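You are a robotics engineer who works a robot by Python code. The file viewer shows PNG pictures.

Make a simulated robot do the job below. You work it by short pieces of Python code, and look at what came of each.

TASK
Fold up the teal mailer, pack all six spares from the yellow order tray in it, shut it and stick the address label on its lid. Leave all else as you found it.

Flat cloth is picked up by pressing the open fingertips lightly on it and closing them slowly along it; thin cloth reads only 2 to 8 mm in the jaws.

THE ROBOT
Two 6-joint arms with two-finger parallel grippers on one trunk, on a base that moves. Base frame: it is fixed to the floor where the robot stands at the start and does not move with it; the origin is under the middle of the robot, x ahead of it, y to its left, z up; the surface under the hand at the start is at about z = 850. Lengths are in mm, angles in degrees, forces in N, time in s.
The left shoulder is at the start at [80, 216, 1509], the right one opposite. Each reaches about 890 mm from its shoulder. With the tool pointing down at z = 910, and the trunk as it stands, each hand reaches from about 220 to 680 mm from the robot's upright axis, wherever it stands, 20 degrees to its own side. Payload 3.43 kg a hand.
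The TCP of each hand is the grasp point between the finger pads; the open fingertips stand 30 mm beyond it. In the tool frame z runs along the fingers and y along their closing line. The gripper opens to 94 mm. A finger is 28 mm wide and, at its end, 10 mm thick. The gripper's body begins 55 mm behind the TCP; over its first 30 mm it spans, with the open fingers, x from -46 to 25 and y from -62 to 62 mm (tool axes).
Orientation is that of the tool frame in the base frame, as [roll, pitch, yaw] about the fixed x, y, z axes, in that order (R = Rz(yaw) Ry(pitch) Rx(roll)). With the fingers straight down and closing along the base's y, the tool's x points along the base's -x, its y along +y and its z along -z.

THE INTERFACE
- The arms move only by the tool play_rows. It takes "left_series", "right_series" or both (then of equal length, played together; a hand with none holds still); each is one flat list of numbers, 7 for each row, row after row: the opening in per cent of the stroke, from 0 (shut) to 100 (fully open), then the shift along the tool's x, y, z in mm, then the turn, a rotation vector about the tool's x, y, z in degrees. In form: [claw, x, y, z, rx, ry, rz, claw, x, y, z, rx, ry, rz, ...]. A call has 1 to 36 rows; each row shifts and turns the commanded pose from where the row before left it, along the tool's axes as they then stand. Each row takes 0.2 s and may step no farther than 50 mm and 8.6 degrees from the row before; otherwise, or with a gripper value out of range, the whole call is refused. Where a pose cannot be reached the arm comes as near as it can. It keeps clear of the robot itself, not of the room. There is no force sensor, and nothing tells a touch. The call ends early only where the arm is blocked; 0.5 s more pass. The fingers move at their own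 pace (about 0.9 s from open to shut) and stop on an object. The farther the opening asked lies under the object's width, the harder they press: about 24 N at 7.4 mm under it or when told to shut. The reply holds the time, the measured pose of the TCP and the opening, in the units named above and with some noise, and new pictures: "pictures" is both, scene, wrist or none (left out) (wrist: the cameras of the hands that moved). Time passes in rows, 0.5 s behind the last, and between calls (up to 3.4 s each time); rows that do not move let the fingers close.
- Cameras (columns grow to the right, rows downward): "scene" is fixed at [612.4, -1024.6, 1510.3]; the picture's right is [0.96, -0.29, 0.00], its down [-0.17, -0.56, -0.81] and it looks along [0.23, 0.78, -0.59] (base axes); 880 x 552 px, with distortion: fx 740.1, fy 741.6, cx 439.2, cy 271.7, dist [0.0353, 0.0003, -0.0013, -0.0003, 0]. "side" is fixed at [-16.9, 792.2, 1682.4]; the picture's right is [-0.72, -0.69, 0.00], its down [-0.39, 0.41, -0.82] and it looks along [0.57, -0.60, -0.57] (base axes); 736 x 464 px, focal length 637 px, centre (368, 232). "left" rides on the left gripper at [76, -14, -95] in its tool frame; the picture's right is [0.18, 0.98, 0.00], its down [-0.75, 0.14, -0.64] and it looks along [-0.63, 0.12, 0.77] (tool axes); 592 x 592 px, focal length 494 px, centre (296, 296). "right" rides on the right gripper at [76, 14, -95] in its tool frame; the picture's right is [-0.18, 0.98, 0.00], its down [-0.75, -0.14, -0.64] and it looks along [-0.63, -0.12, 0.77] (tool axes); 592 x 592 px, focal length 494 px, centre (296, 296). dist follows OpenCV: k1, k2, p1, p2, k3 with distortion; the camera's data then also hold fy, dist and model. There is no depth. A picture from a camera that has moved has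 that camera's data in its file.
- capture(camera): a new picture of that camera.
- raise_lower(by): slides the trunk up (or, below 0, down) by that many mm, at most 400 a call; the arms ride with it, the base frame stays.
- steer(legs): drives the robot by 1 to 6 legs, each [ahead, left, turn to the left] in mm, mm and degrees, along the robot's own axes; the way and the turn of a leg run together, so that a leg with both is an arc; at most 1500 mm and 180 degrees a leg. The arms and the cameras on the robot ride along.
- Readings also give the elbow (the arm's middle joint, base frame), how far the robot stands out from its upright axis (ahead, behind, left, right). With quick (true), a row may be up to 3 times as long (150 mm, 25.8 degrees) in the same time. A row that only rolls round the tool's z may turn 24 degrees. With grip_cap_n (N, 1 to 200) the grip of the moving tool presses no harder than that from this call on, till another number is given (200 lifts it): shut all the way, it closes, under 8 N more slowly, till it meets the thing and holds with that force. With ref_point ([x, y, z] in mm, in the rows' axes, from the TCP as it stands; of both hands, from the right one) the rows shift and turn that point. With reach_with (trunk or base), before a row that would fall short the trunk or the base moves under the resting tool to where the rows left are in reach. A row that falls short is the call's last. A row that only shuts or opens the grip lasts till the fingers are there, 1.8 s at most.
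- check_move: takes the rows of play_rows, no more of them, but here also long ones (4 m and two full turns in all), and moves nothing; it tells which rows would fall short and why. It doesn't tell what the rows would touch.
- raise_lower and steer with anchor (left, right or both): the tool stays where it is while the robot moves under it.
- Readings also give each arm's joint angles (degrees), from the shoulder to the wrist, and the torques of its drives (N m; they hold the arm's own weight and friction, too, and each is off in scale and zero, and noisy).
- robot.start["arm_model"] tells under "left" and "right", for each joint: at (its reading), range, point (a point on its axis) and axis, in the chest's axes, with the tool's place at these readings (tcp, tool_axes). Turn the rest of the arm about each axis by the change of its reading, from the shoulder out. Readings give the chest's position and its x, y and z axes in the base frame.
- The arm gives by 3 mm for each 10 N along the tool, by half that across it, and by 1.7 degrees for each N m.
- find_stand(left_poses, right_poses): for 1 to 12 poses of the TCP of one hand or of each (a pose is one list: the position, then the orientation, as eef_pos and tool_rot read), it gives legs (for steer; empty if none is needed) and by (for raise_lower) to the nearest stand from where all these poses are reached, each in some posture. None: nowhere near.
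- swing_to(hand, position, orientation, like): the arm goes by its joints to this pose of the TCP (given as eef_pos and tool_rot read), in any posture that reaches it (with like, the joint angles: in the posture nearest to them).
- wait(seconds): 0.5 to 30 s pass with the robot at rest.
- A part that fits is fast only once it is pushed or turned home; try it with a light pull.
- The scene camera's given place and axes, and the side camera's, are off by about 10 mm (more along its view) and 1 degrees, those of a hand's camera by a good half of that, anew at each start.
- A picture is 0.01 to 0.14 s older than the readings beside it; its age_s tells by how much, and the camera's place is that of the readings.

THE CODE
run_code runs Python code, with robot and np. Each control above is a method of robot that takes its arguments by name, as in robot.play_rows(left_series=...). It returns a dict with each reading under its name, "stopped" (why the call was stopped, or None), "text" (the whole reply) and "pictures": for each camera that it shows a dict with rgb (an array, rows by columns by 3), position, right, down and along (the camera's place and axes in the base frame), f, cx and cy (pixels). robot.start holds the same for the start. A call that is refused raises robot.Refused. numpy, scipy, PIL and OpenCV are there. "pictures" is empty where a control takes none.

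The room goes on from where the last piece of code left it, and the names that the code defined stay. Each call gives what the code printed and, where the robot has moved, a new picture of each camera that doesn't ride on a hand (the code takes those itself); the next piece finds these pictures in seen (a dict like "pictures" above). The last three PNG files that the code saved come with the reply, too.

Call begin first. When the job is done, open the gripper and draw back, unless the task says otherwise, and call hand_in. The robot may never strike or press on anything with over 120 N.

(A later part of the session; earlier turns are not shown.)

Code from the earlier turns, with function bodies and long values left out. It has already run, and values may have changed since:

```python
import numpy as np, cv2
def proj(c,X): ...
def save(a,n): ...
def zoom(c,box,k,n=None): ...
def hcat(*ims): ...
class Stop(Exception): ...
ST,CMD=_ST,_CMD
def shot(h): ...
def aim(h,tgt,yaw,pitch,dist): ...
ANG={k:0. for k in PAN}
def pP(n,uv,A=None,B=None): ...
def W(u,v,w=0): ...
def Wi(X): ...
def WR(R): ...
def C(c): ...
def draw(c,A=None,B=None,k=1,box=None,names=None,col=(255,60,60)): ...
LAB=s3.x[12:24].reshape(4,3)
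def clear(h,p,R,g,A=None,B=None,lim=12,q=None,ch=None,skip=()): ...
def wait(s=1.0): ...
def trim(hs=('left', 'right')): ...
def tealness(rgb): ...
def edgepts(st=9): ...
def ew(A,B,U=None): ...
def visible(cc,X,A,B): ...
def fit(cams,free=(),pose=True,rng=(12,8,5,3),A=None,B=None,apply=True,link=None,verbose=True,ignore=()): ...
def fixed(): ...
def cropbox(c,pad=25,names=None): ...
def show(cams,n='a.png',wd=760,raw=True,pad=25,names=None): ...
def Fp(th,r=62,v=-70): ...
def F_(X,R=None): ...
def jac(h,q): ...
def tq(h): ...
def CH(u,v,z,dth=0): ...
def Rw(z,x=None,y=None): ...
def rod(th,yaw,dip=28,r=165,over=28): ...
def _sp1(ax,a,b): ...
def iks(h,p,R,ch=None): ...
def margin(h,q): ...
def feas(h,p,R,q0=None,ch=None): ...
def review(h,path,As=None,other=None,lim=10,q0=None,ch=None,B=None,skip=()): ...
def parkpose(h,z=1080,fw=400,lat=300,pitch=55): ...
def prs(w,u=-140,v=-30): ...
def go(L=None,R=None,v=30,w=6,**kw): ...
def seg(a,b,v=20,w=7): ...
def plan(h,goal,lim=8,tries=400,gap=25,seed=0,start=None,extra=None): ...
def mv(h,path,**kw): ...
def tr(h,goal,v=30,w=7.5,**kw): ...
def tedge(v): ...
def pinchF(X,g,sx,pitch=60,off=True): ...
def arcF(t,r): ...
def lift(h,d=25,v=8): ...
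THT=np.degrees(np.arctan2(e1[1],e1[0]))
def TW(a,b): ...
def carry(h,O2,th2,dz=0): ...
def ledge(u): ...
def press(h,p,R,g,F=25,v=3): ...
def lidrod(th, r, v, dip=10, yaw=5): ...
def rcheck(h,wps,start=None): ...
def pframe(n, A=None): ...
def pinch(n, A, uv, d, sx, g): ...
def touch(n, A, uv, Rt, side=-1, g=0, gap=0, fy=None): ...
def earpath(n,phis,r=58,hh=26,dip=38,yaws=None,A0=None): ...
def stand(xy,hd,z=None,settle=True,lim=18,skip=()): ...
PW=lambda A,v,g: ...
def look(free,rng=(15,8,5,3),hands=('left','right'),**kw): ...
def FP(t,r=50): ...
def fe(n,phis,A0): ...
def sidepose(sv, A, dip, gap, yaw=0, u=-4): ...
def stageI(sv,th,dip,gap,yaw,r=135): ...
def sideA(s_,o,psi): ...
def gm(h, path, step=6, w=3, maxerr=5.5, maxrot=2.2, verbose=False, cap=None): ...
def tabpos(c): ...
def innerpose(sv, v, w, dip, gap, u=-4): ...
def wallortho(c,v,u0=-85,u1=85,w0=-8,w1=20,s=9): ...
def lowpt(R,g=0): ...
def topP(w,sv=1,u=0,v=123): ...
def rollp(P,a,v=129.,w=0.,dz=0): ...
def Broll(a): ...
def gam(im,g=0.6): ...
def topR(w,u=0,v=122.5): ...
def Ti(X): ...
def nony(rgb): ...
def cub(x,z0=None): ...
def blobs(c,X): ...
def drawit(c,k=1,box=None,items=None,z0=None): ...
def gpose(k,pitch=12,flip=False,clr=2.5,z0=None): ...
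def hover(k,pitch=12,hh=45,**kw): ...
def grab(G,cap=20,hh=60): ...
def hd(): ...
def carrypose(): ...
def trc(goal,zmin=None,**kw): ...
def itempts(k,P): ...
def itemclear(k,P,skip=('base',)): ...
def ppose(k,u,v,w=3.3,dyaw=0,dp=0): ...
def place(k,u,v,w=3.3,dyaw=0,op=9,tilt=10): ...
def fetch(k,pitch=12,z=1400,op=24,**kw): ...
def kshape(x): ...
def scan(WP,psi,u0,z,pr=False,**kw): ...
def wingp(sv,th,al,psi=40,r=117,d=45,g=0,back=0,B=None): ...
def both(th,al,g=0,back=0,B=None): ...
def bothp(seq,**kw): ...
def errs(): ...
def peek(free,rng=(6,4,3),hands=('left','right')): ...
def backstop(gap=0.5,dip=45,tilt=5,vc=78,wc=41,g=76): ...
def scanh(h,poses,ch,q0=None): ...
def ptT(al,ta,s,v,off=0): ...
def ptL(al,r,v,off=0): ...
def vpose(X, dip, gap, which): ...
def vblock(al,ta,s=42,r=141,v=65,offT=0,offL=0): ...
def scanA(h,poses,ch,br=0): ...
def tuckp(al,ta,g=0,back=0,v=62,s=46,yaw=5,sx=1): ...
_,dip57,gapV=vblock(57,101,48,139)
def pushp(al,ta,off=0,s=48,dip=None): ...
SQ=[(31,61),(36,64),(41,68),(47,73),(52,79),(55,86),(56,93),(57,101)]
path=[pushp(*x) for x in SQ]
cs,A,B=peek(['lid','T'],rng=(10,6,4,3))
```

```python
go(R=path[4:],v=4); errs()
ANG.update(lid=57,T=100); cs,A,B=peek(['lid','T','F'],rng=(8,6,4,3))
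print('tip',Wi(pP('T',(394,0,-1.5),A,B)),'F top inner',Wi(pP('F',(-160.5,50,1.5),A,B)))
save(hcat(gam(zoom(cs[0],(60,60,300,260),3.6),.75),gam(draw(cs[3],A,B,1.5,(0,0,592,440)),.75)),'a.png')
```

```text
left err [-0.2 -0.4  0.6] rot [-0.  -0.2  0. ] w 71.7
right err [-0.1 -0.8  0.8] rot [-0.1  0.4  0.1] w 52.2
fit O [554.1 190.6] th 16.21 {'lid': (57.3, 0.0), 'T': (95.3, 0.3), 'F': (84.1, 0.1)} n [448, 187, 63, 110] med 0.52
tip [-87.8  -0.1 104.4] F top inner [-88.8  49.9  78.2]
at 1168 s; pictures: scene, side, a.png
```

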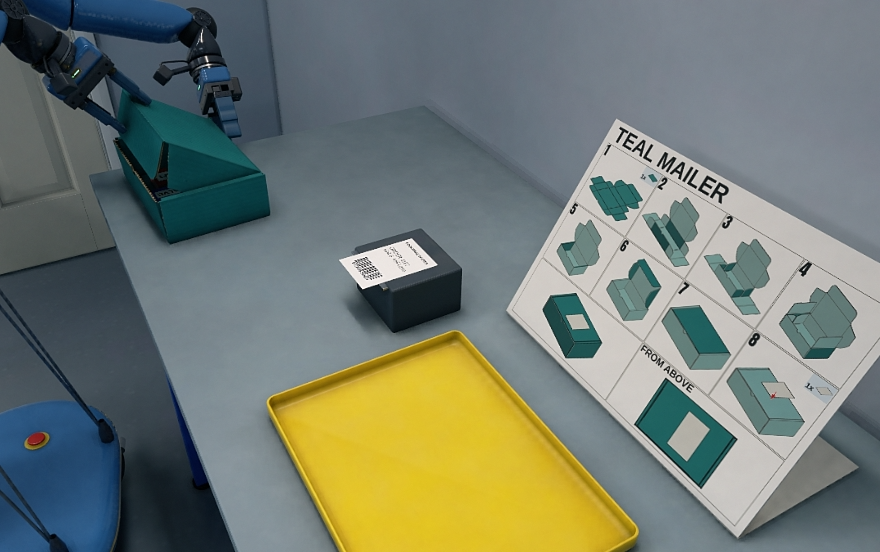

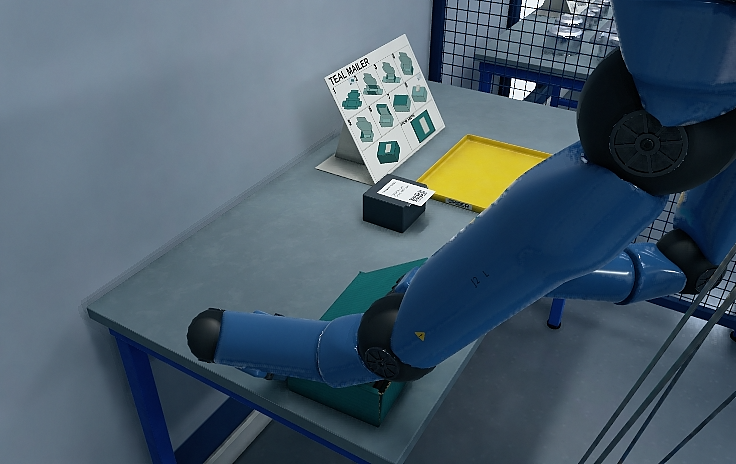

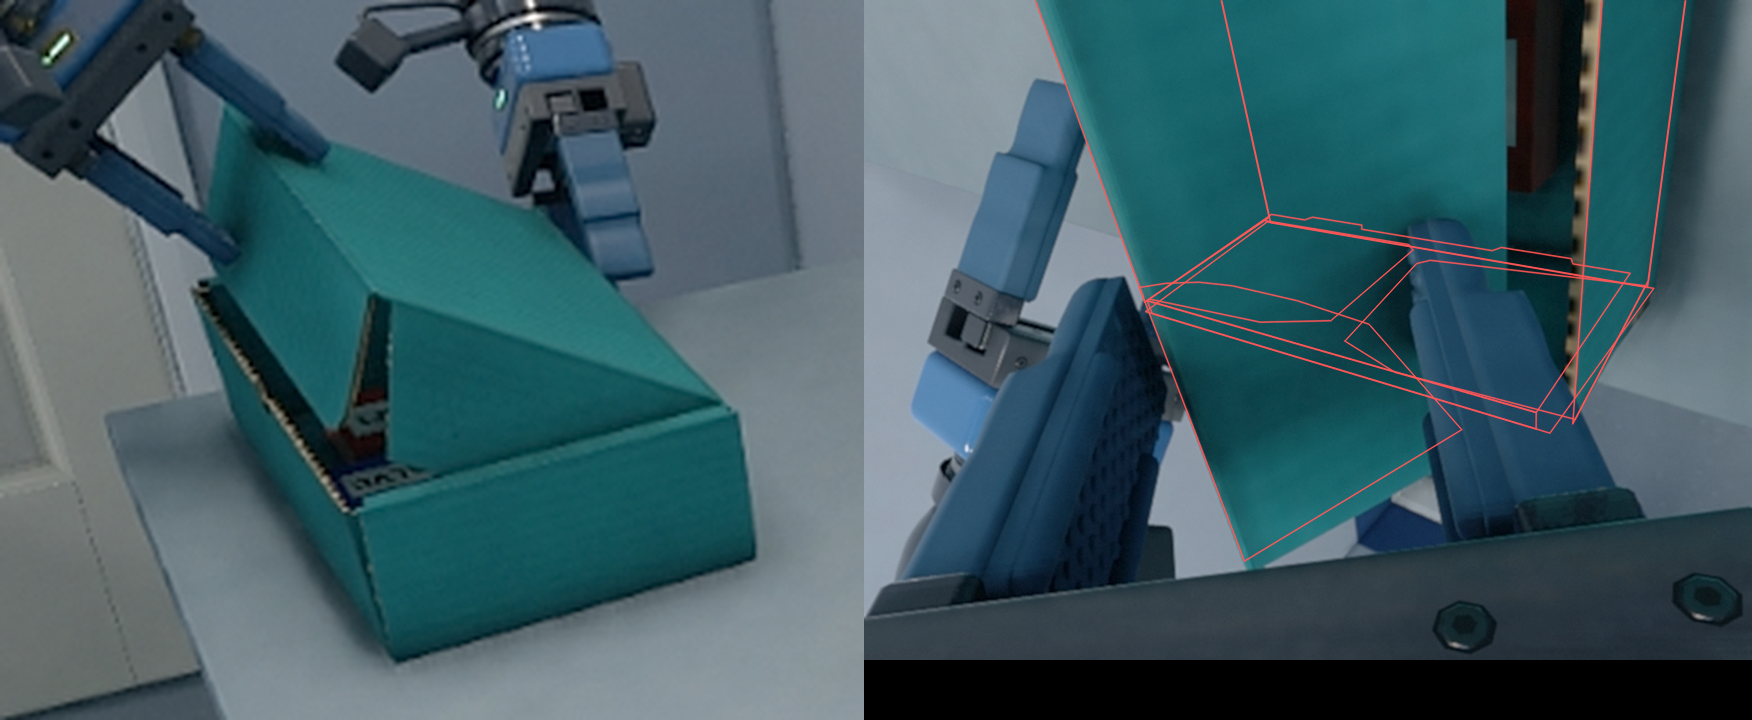

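```python
go(R=[vblock(a,102,48,139)[0] for a in (59,61,63)],v=4,w=2); errs()
ANG.update(lid=63,T=98); cs,A,B=peek(['lid','T','F'],rng=(8,6,4,3))
print('tip',Wi(pP('T',(394,0,-1.5),A,B)),'F top inner',Wi(pP('F',(-160.5,50,1.5),A,B)))
def dline(im,c,P,k,box,col):
    uv=(proj(C(c),P)+.5-box[:2])*k-.5; cv2.polylines(im,[np.round(uv*16).astype(np.int32)],False,col,1,cv2.LINE_AA,4)
ims=[]
for c,k,box in ((cs[0],7,(100,100,220,230)),(cs[3],2.4,(280,0,592,340))):
    im=gam(zoom(c,box,k),.75).copy()
    for t,col in ((95,(255,0,0)),(100,(255,255,0)),(105,(255,0,255))):
        pts=[(324,-112),(376,-112),(388,-107),(394,-95),(394,-50),(394,0),(394,50),(394,95)] if c['hand']=='scene' else [(394,v) for v in range(10,96,10)]
        dline(im,c,pP('T',[p+(-1.5,) for p in pts],dict(A,T=t),B),k,box,col)
    dline(im,c,pP('F',[(-160.5,v,1.5) for v in (range(-125,126,25) if c['hand']=='scene' else range(15,126,10))],A,B),k,box,(255,255,255)); ims.append(im)
save(hcat(*ims),'a.png')
```

```text
left err [-0.2 -0.6  0.5] rot [-0.  -0.2  0. ] w 71.7
right err [-0.6 -1.   0.8] rot [-0.2  0.2 -0.1] w 52.2
fit O [554.  190.5] th 16.29 {'lid': (62.9, 0.0), 'T': (99.0, 0.4), 'F': (84.7, 0.1)} n [432, 173, 63, 70] med 0.85
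tip [-85.3  -0.4  86. ] F top inner [-88.2  49.6  78.3]
at 1169 s; pictures: scene, side, a.png
```

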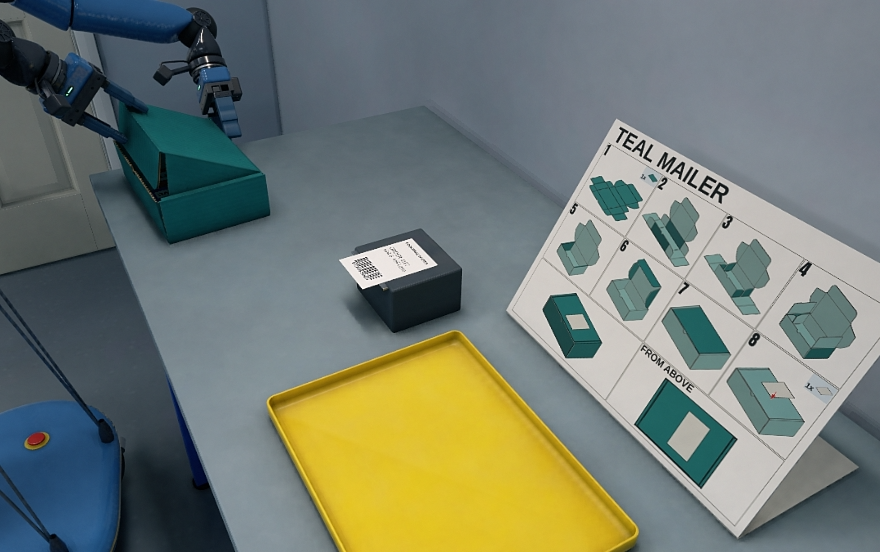

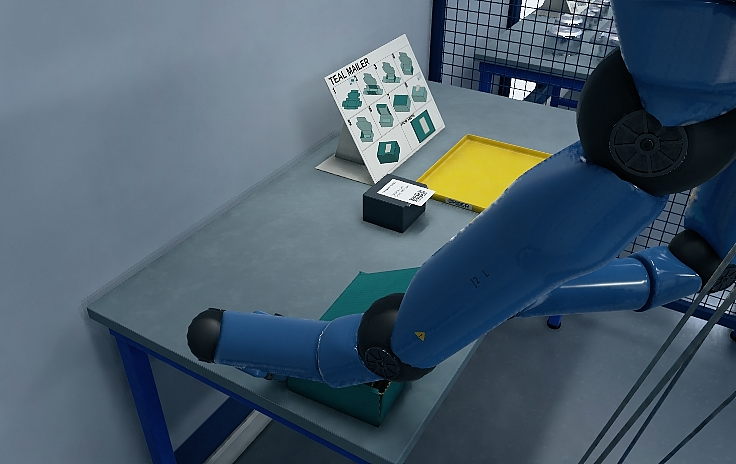

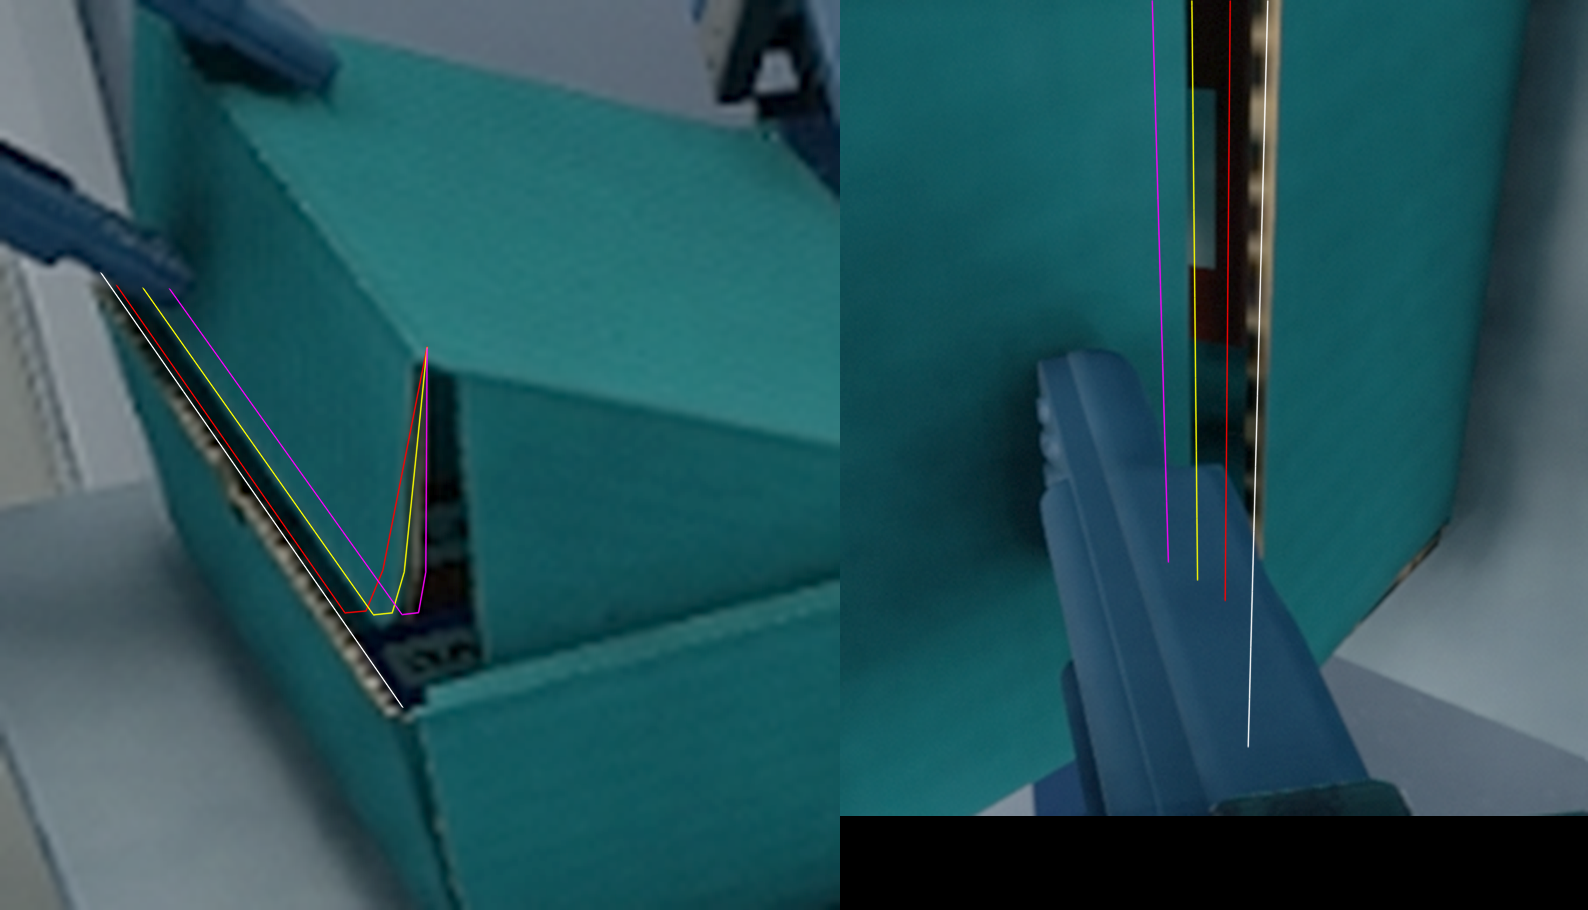

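```python
ok=gm('right',[vblock(a,102.5,48,139)[0] for a in (64.5,66,67,68)],step=5,w=2,maxerr=4,verbose=True); errs()
sa=shot('scene'); c=shot('right')
save(hcat(gam(zoom(sa,(100,100,220,230),7),.75),gam(zoom(c,(280,0,592,340),2.4),.75)),'a.png')
```

```text
0 [-81.9  63.9 141.9] e [ 0.2 -1.1  1.2] 0.2 w 52.3
1 [-84.4  65.6 137.1] e [-0.7  0.6  0.8] 0.1 w 52.1
2 [-83.3  64.9 134.1] e [ 1.4 -0.1  0.7] 0.3 w 51.7
3 [-86.3  64.2 132.3] e [-0.7 -0.8  1.8] 0.2 w 51.8
left err [-0.1 -0.3  0.3] rot [-0.2 -0.1 -0.2] w 71.7
right err [-0.7 -0.8  1.8] rot [ 0.2 -0.1  0. ] w 51.8
at 1172 s; pictures: scene, side, a.png
```

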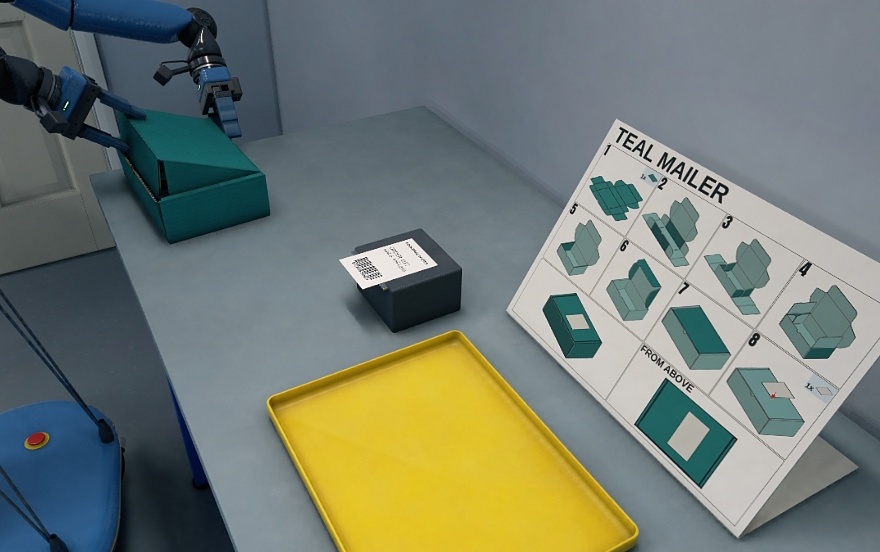

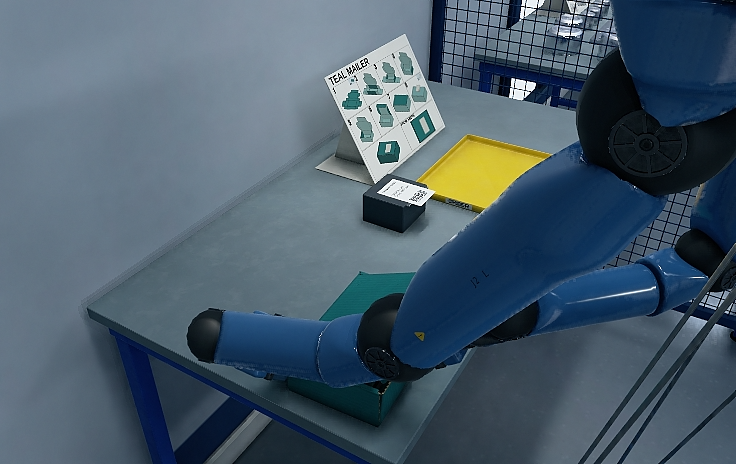

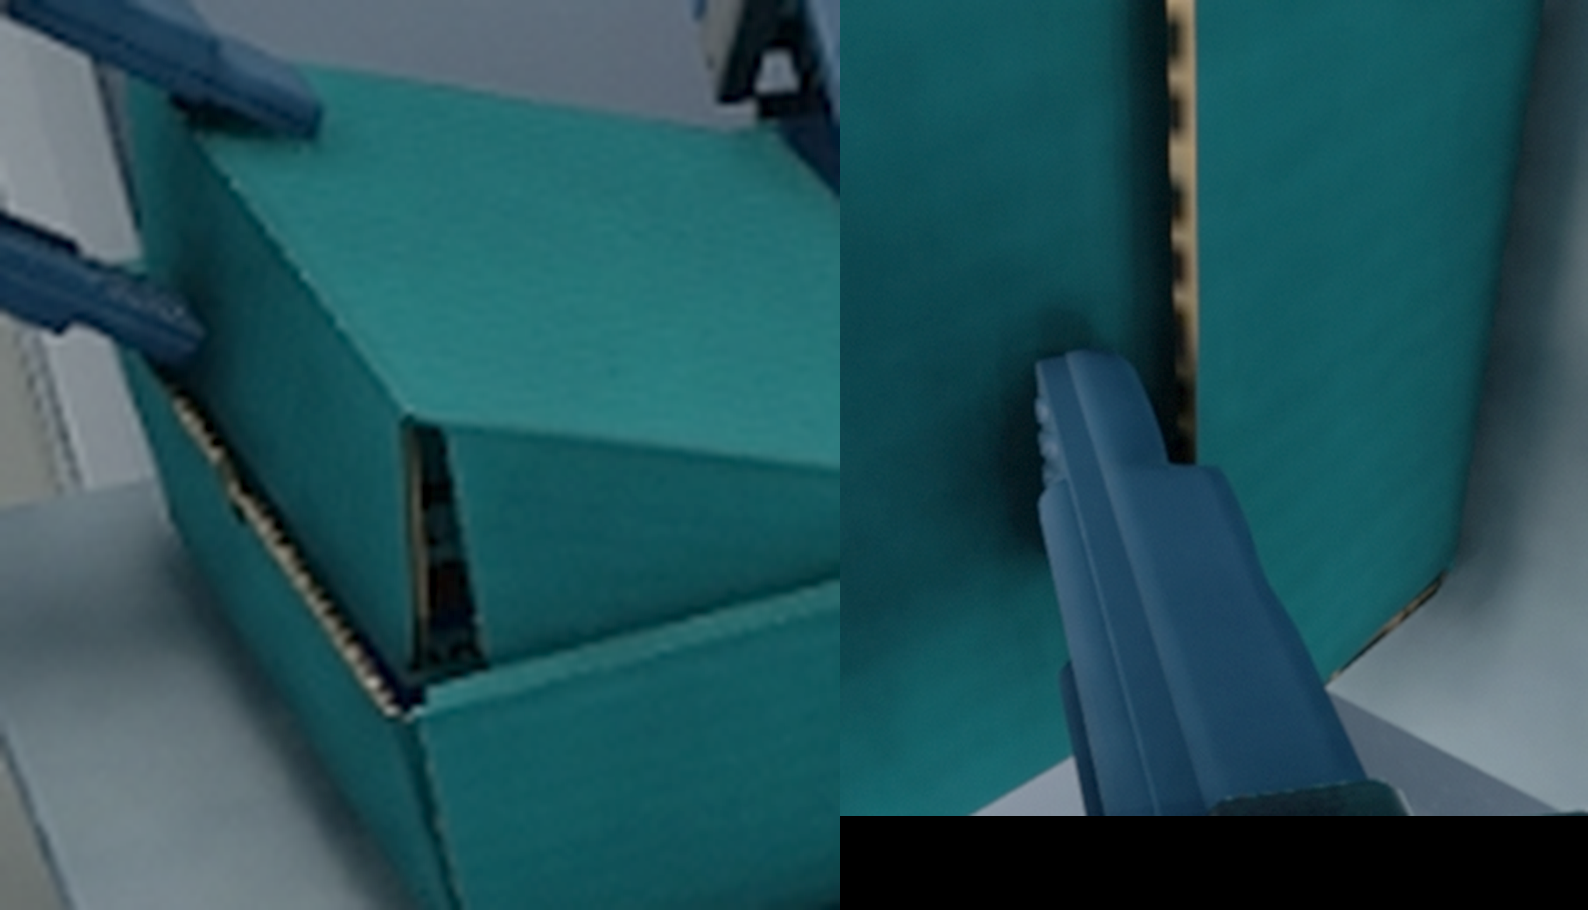

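```python
seqL=[(69.5,47),(71,55),(73.5,62),(76,66),(80,70),(84,72)]
ok=gm('right',[vpose(ptL(a,139,65),d,gapV,1) for a,d in seqL],step=8,w=4,maxerr=5,verbose=True); errs()
sa=shot('scene'); c=shot('right')
save(hcat(gam(zoom(sa,(90,80,290,260),4.5),.75),gam(zoom(c,(0,0,592,440),1.5),.75)),'a.png')
```

```text
0 [-84.8  64.3 131.2] e [ 1.4 -0.7 -0.3] 0.3 w 51.8
1 [-85.2  66.  134.6] e [1.6 1.  2.1] 0.5 w 52.0
2 [-85.5  66.  135. ] e [1.5 1.  1.5] 0.7 w 51.4
3 [-86.   63.7 134.6] e [ 1.1 -1.3  0.1] 0.3 w 51.8
4 [-84.5  64.9 135.3] e [ 2.8 -0.1  1.3] 0.3 w 51.8
5 [-87.4  64.  134.2] e [ 0.1 -1.   0.8] 0.3 w 51.5
6 [-86.4  64.1 130.2] e [ 1.6 -0.9  0.1] 0.2 w 51.3
7 [-88.2  65.4 122.8] e [ 0.6  0.4 -0.2] 0.3 w 51.3
8 [-88.2  63.5 119.9] e [ 1.  -1.5  1.1] 0.3 w 51.3
9 [-88.1  64.8 115.4] e [ 1.4 -0.2  0.8] 0.6 w 51.2
left err [-0.3 -0.4  0.4] rot [-0.1 -0.  -0.1] w 71.7
right err [ 1.4 -0.2  0.8] rot [-0.  -0.6 -0.1] w 51.2
at 1179 s; pictures: scene, side, a.png
```

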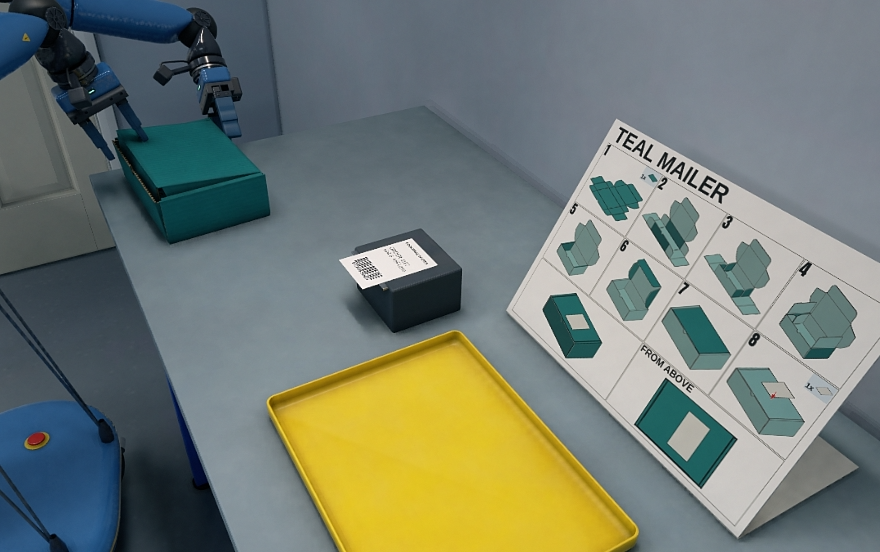

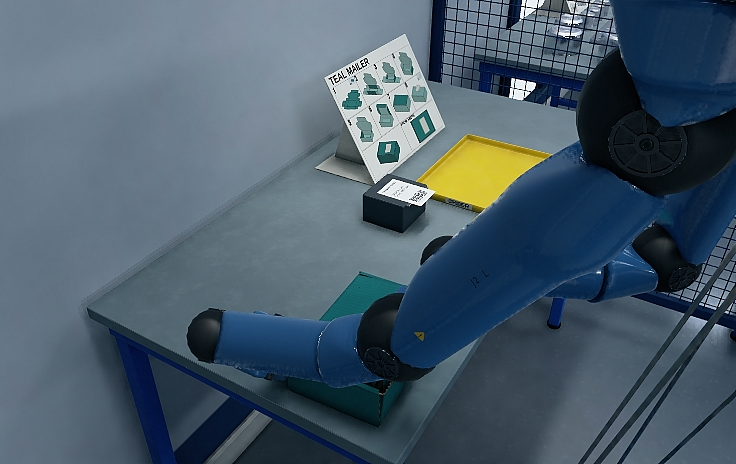

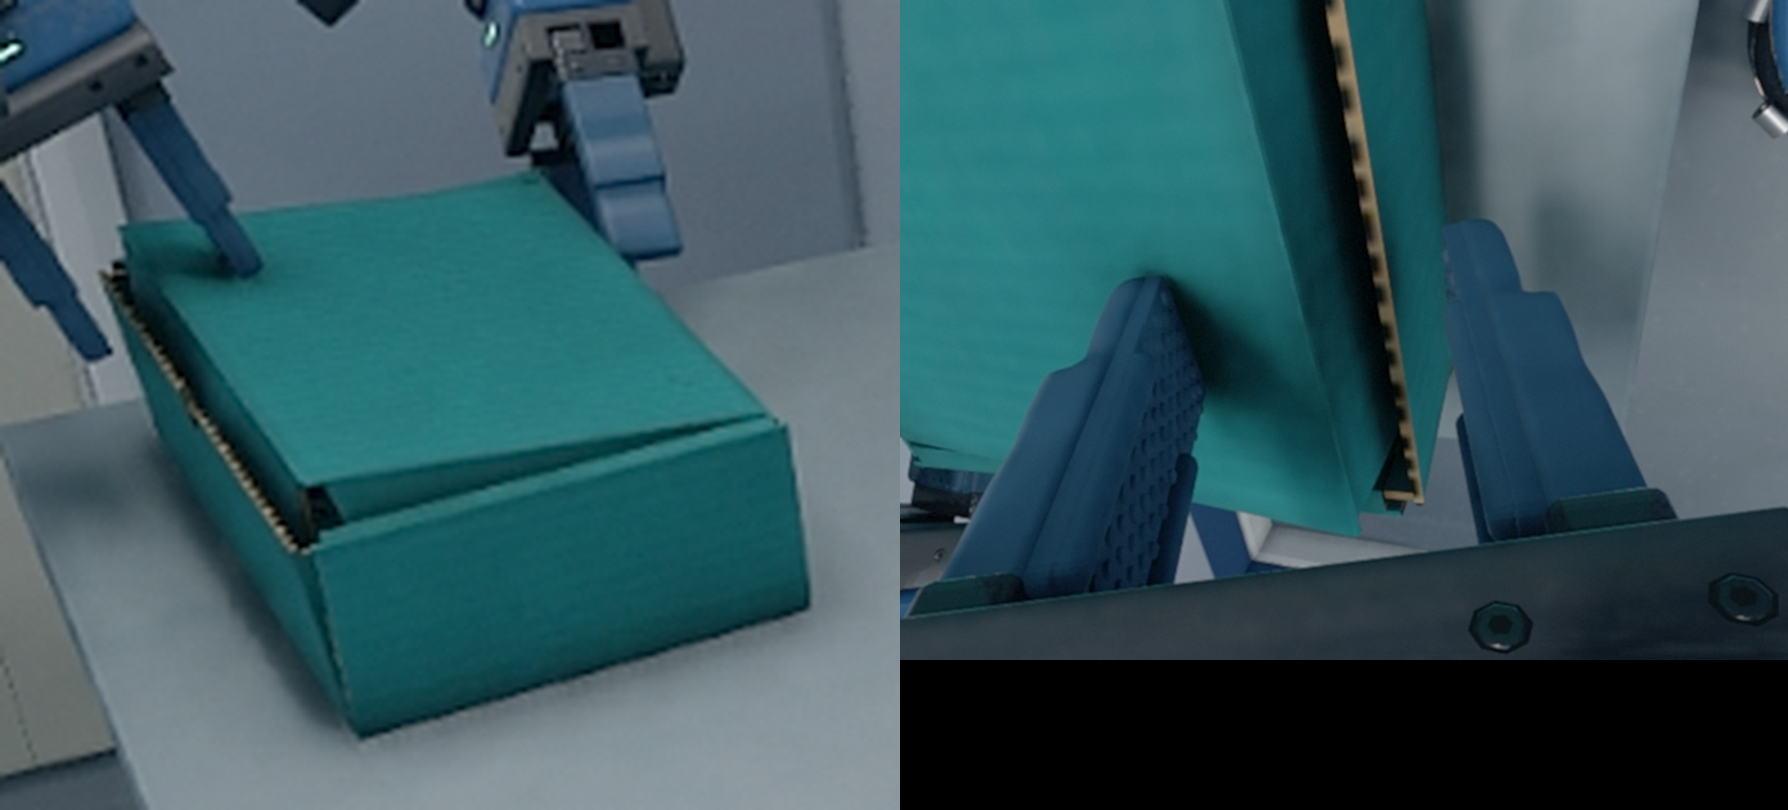

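```python
for a in (86,88,89.5,90.5,91.5,92.3,93):
    ok=gm('right',[vpose(ptL(a,139,65),72,gapV,1)],step=8,w=4,maxerr=5.0,verbose=True)
    if not ok: break
errs(); wait(3); errs()
sa=shot('scene'); c=shot('right')
save(hcat(gam(zoom(sa,(90,80,290,260),4.5),.75),gam(zoom(c,(0,0,592,440),1.5),.75)),'a.png')
```

```text
0 [-89.7  64.2 111.1] e [ 0.2 -0.8  1.3] 0.6 w 51.1
0 [-88.9  64.2 104.7] e [ 1.4 -0.8 -0.2] 0.3 w 51.1
0 [-89.6  64.6 101.4] e [ 0.7 -0.4  0.1] 0.3 w 51.1
0 [-90.2  65.6 100.2] e [0.2 0.6 1.3] 0.3 w 51.1
0 [-89.2  63.3  96.5] e [ 1.1 -1.7  0. ] 0.3 w 51.1
0 [-90.1  64.4  97.4] e [ 0.2 -0.6  2.9] 0.5 w 51.1
0 [-90.2  64.3  97.2] e [-0.  -0.7  4.4] 0.7 w 51.2
left err [-0.4 -0.4  0.7] rot [-0.1 -0.1 -0.1] w 71.7
right err [-0.  -0.7  4.4] rot [ 0.2 -0.6 -0.2] w 51.2
left err [-0.4 -0.4  0.6] rot [-0.1 -0.1 -0.1] w 71.7
right err [-0.  -0.7  4.2] rot [ 0.2 -0.6 -0.2] w 51.3
at 1186 s; pictures: scene, side, a.png
```

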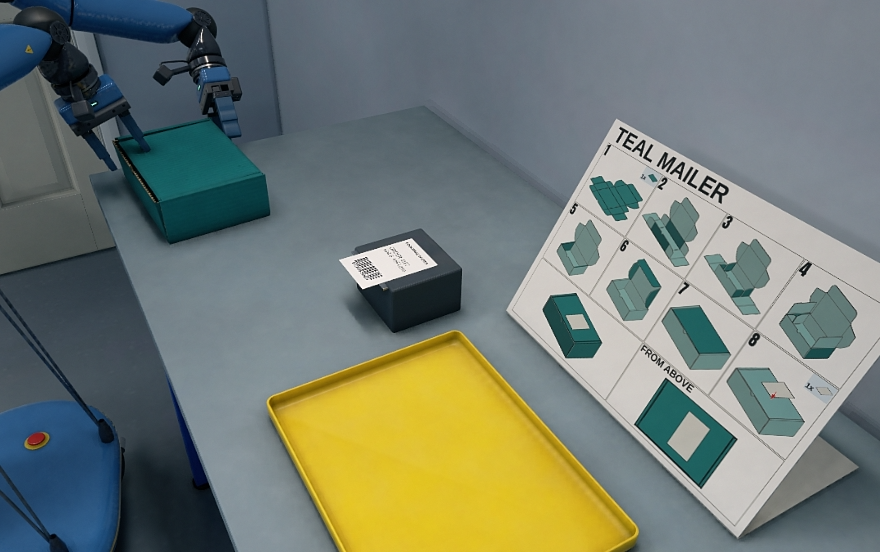

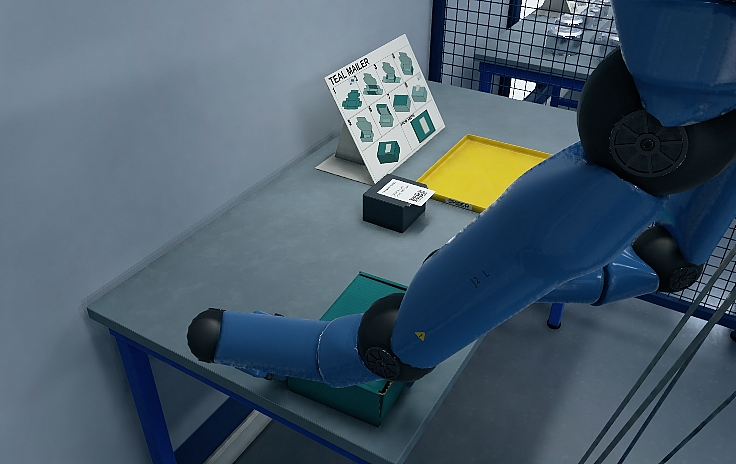

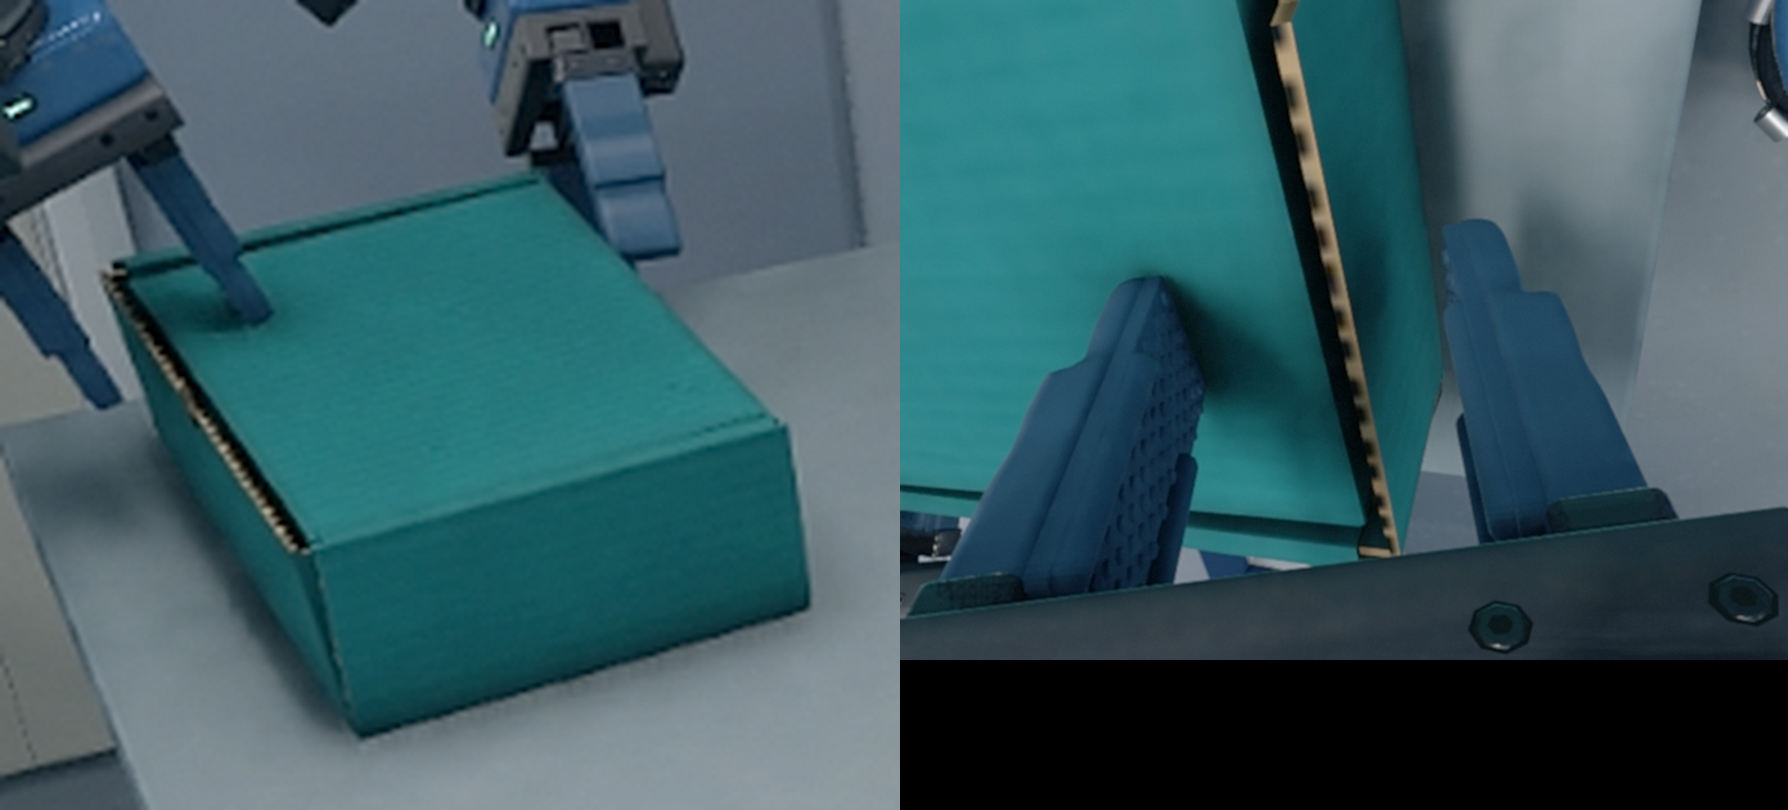

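```python
go(R=[vpose(ptL(a,139,65),72,gapV,1) for a in (92,91,90,89,88,86,84,82)],v=2)
go(R=[(CMD['right'][0]+[0,0,15],None)],v=5); wait(3)
sa=shot('scene'); c=shot('right')
save(hcat(gam(zoom(sa,(90,80,290,260),4.5),.75),gam(zoom(c,(0,0,592,440),1.5),.75)),'a.png')
```

```text
at 1194 s; pictures: scene, side, a.png
```

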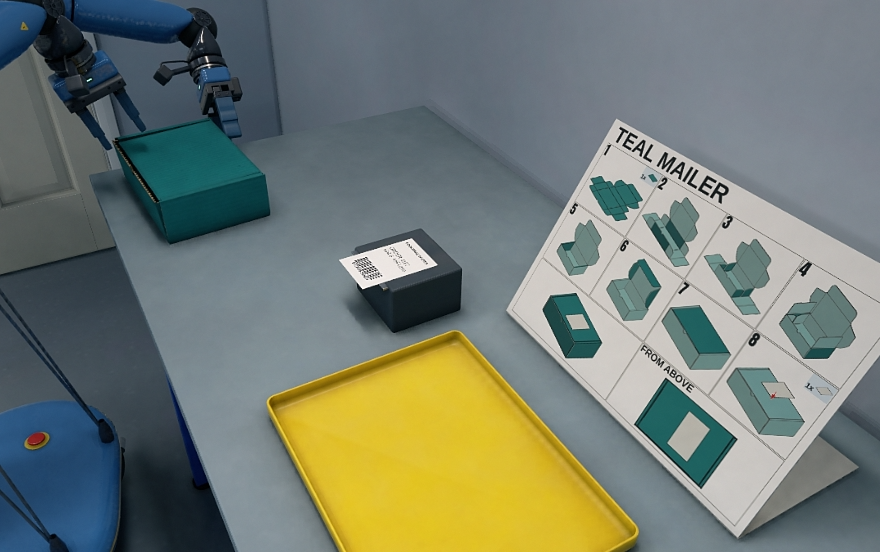

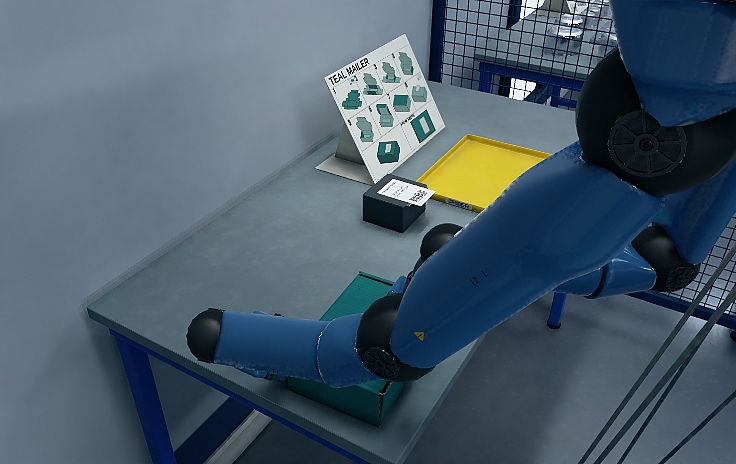

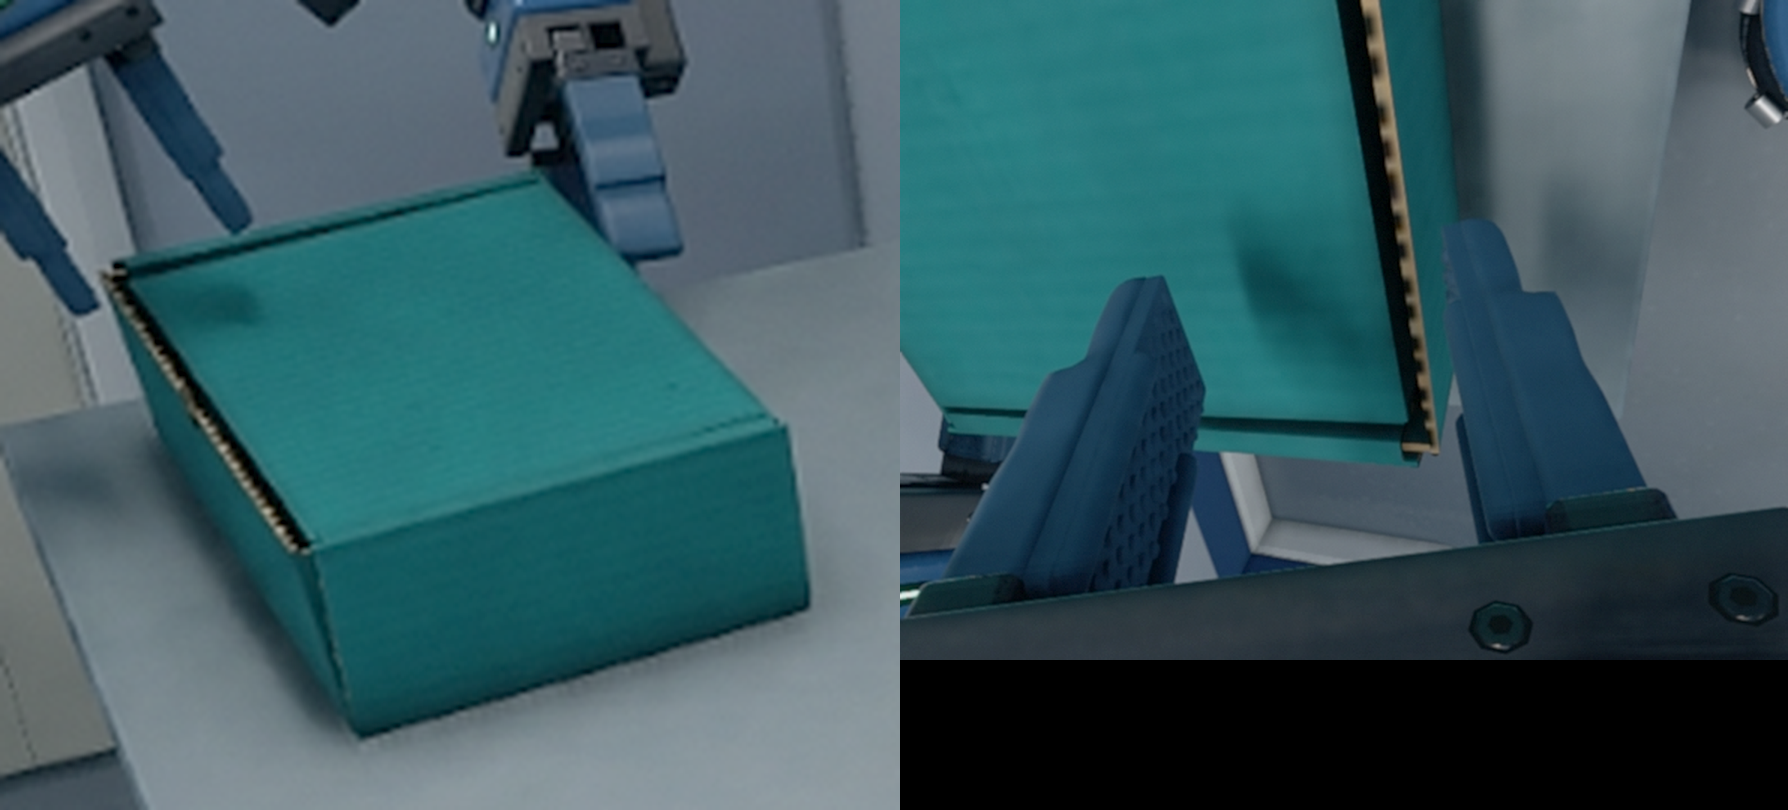

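```python
ANG.update(lid=91,T=89.5,wL=89,wR=89,F=85,oL=89.5,oR=89.5)
cs=look(['lid','F'],hands=('right',),rng=(5,3))
def fpush(u,w=69): return vpose(W(u,65,w),66,gapV,-1)
go(R=[fpush(-102,90),fpush(-100)],v=6)
for u in (-93,-90,-88,-86,-84.5,-83.3):
    ok=gm('right',[fpush(u)],step=8,w=4,maxerr=4,verbose=True)
    if not ok: break
errs(); c1=shot('right'); wait(2)
go(R=[fpush(-90),fpush(-102)],v=3); go(R=[fpush(-102,100)],v=8); wait(1)
cs=look(['lid','F'],hands=('right',),rng=(5,3))
save(hcat(gam(zoom(cs[0],(90,80,290,260),3.5),.75),gam(c1['rgb'][:440],.75),gam(cs[2]['rgb'][:440],.75)),'a.png')
```

```text
fit O [552.6 189.2] th 16.55 {'lid': (92.0, 0.2), 'F': (85.2, 0.2)} n [448, 195, 92] med 0.49
0 [-80.   64.3 106.4] e [ 1.7 -0.7 -0.5] 0.2 w 51.3
0 [-79.8  64.  106.8] e [-1.1 -1.  -0.1] 0.1 w 51.3
0 [-77.   64.2 106.8] e [-0.4 -0.8 -0.1] 0.1 w 51.3
0 [-74.4  64.1 107.8] e [ 0.2 -0.9  0.9] 0.0 w 51.3
0 [-74.1  64.3 106.8] e [-0.9 -0.7 -0.1] 0.0 w 51.7
0 [-73.9  64.3 106.8] e [-1.9 -0.7 -0.1] 0.0 w 52.0
left err [ 0.3 -0.5  0.5] rot [-0.1 -0.2 -0.1] w 71.7
right err [-1.9 -0.7 -0.1] rot [-0. -0.  0.] w 52.0
fit O [553.5 189.4] th 16.53 {'lid': (92.7, 0.2), 'F': (86.3, 0.3)} n [424, 196, 56] med 0.52
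at 1205 s; pictures: scene, side, a.png
```

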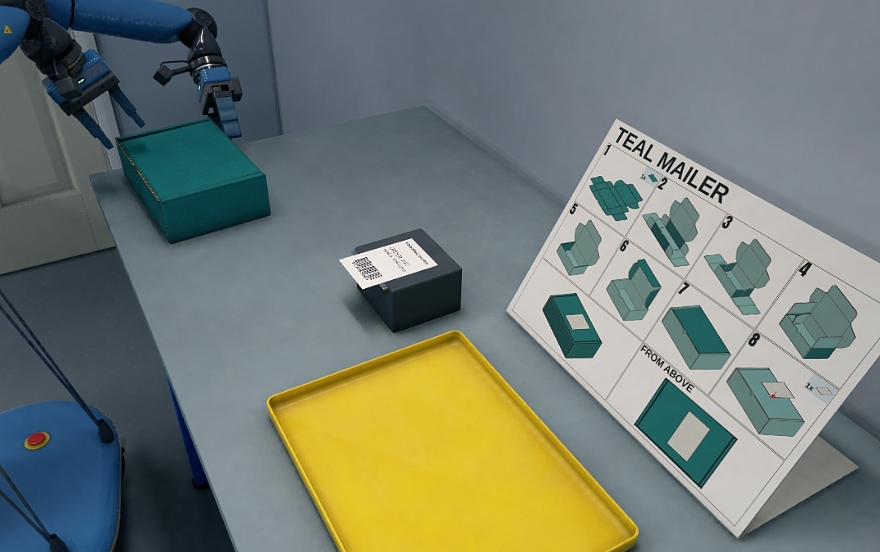

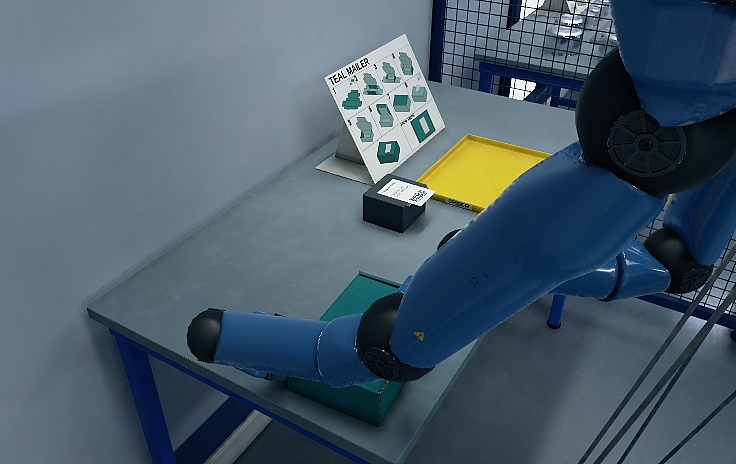

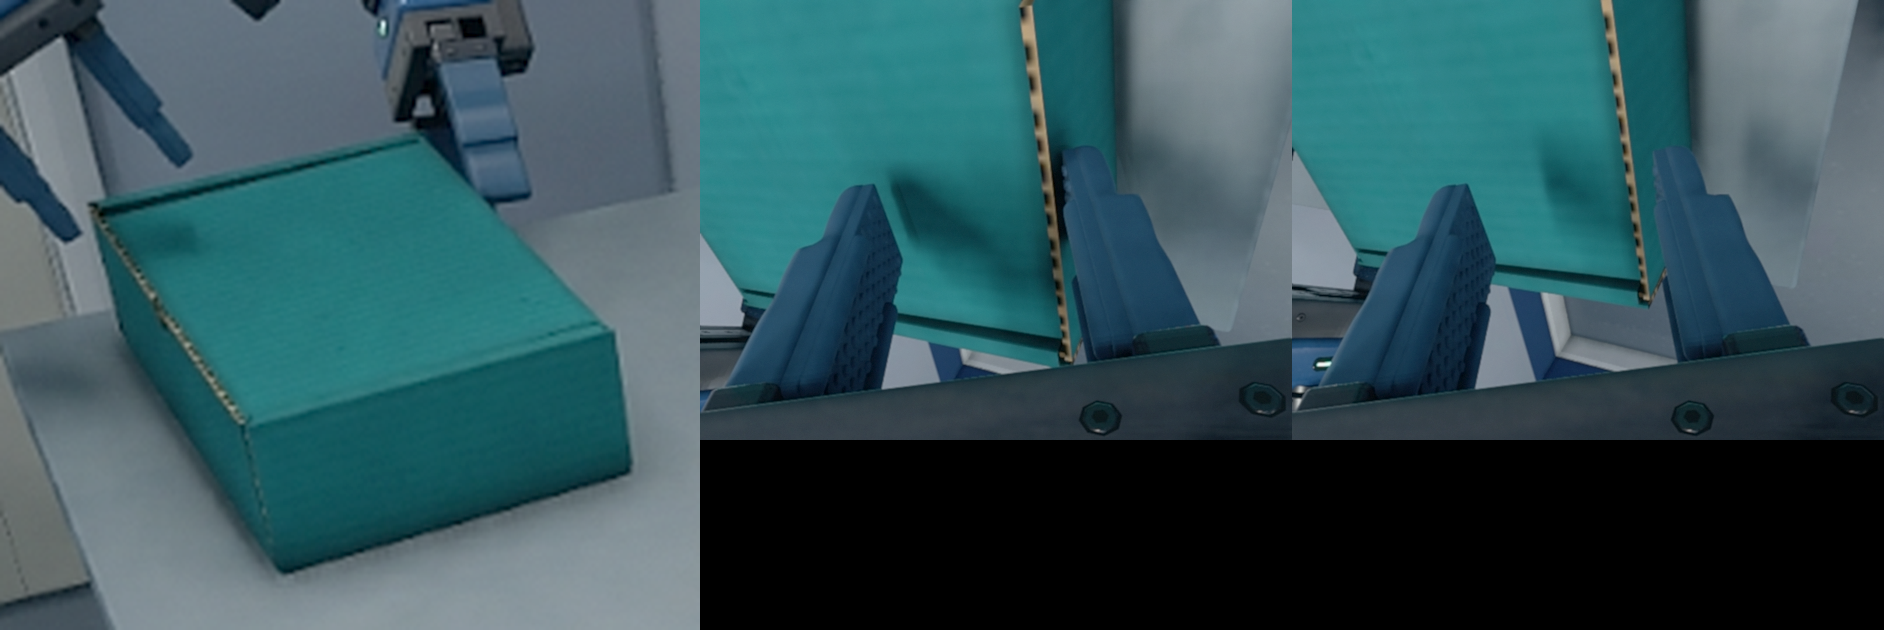

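```python
ANG.update(lid=91.3,F=89.5)
go(L=[backstop(14)],v=4); go(L=[(CMD['left'][0]+WR(np.array([0,50,70])),None)],v=15)
tr('left',parkpose('left',1090,400,300,40),lim=12); tr('right',parkpose('right',1090,400,230,40),lim=12)
cs=look(['lid','F'],hands=(),rng=(5,3)); shut0=cs
LC=LAB.mean(0); print(Ti(LAB),LC)
stand(TW(-345,430),THT,1420)
LV=[]
for (da,db,dz,yaw,pitch,d) in [(-20,0,0,0,25,260),(-45,0,-5,35,48,230),(-45,0,-5,-30,48,230)]:
    a,b=Ti(LC); p,R=aim('right',np.r_[TW(a+da,b+db),926+dz],THT+yaw,pitch,d)
    try: tr('right',(p,R,100)); go(R=[(None,None)]); LV.append(shot('right'))
    except Stop as e: print(e)
save(hcat(*[c['rgb'][:450][::-1,::-1] for c in LV]),'a.png')
```

```text
fit O [552.5 188.4] th 16.74 {'lid': (92.4, 0.3), 'F': (87.0, 0.4)} n [435, 253] med 0.77
[[250.4 565.9]
 [248.3 642.4]
 [363.2 643.4]
 [364.1 566.6]] [ 803.9 -203.8  926.3]
trim left [1.1 0.1 0.2] [0. 0. 0.] sd [0.7 1.  0.5]
trim right [-1.  -0.1 -0.6] [-0. -0. -0.] sd [0.7 0.8 0.9]
stand [127.2, -172.2, 12.2] [126.6, -173.6, 1421.0]
at 1231 s; pictures: scene, side, a.png
```

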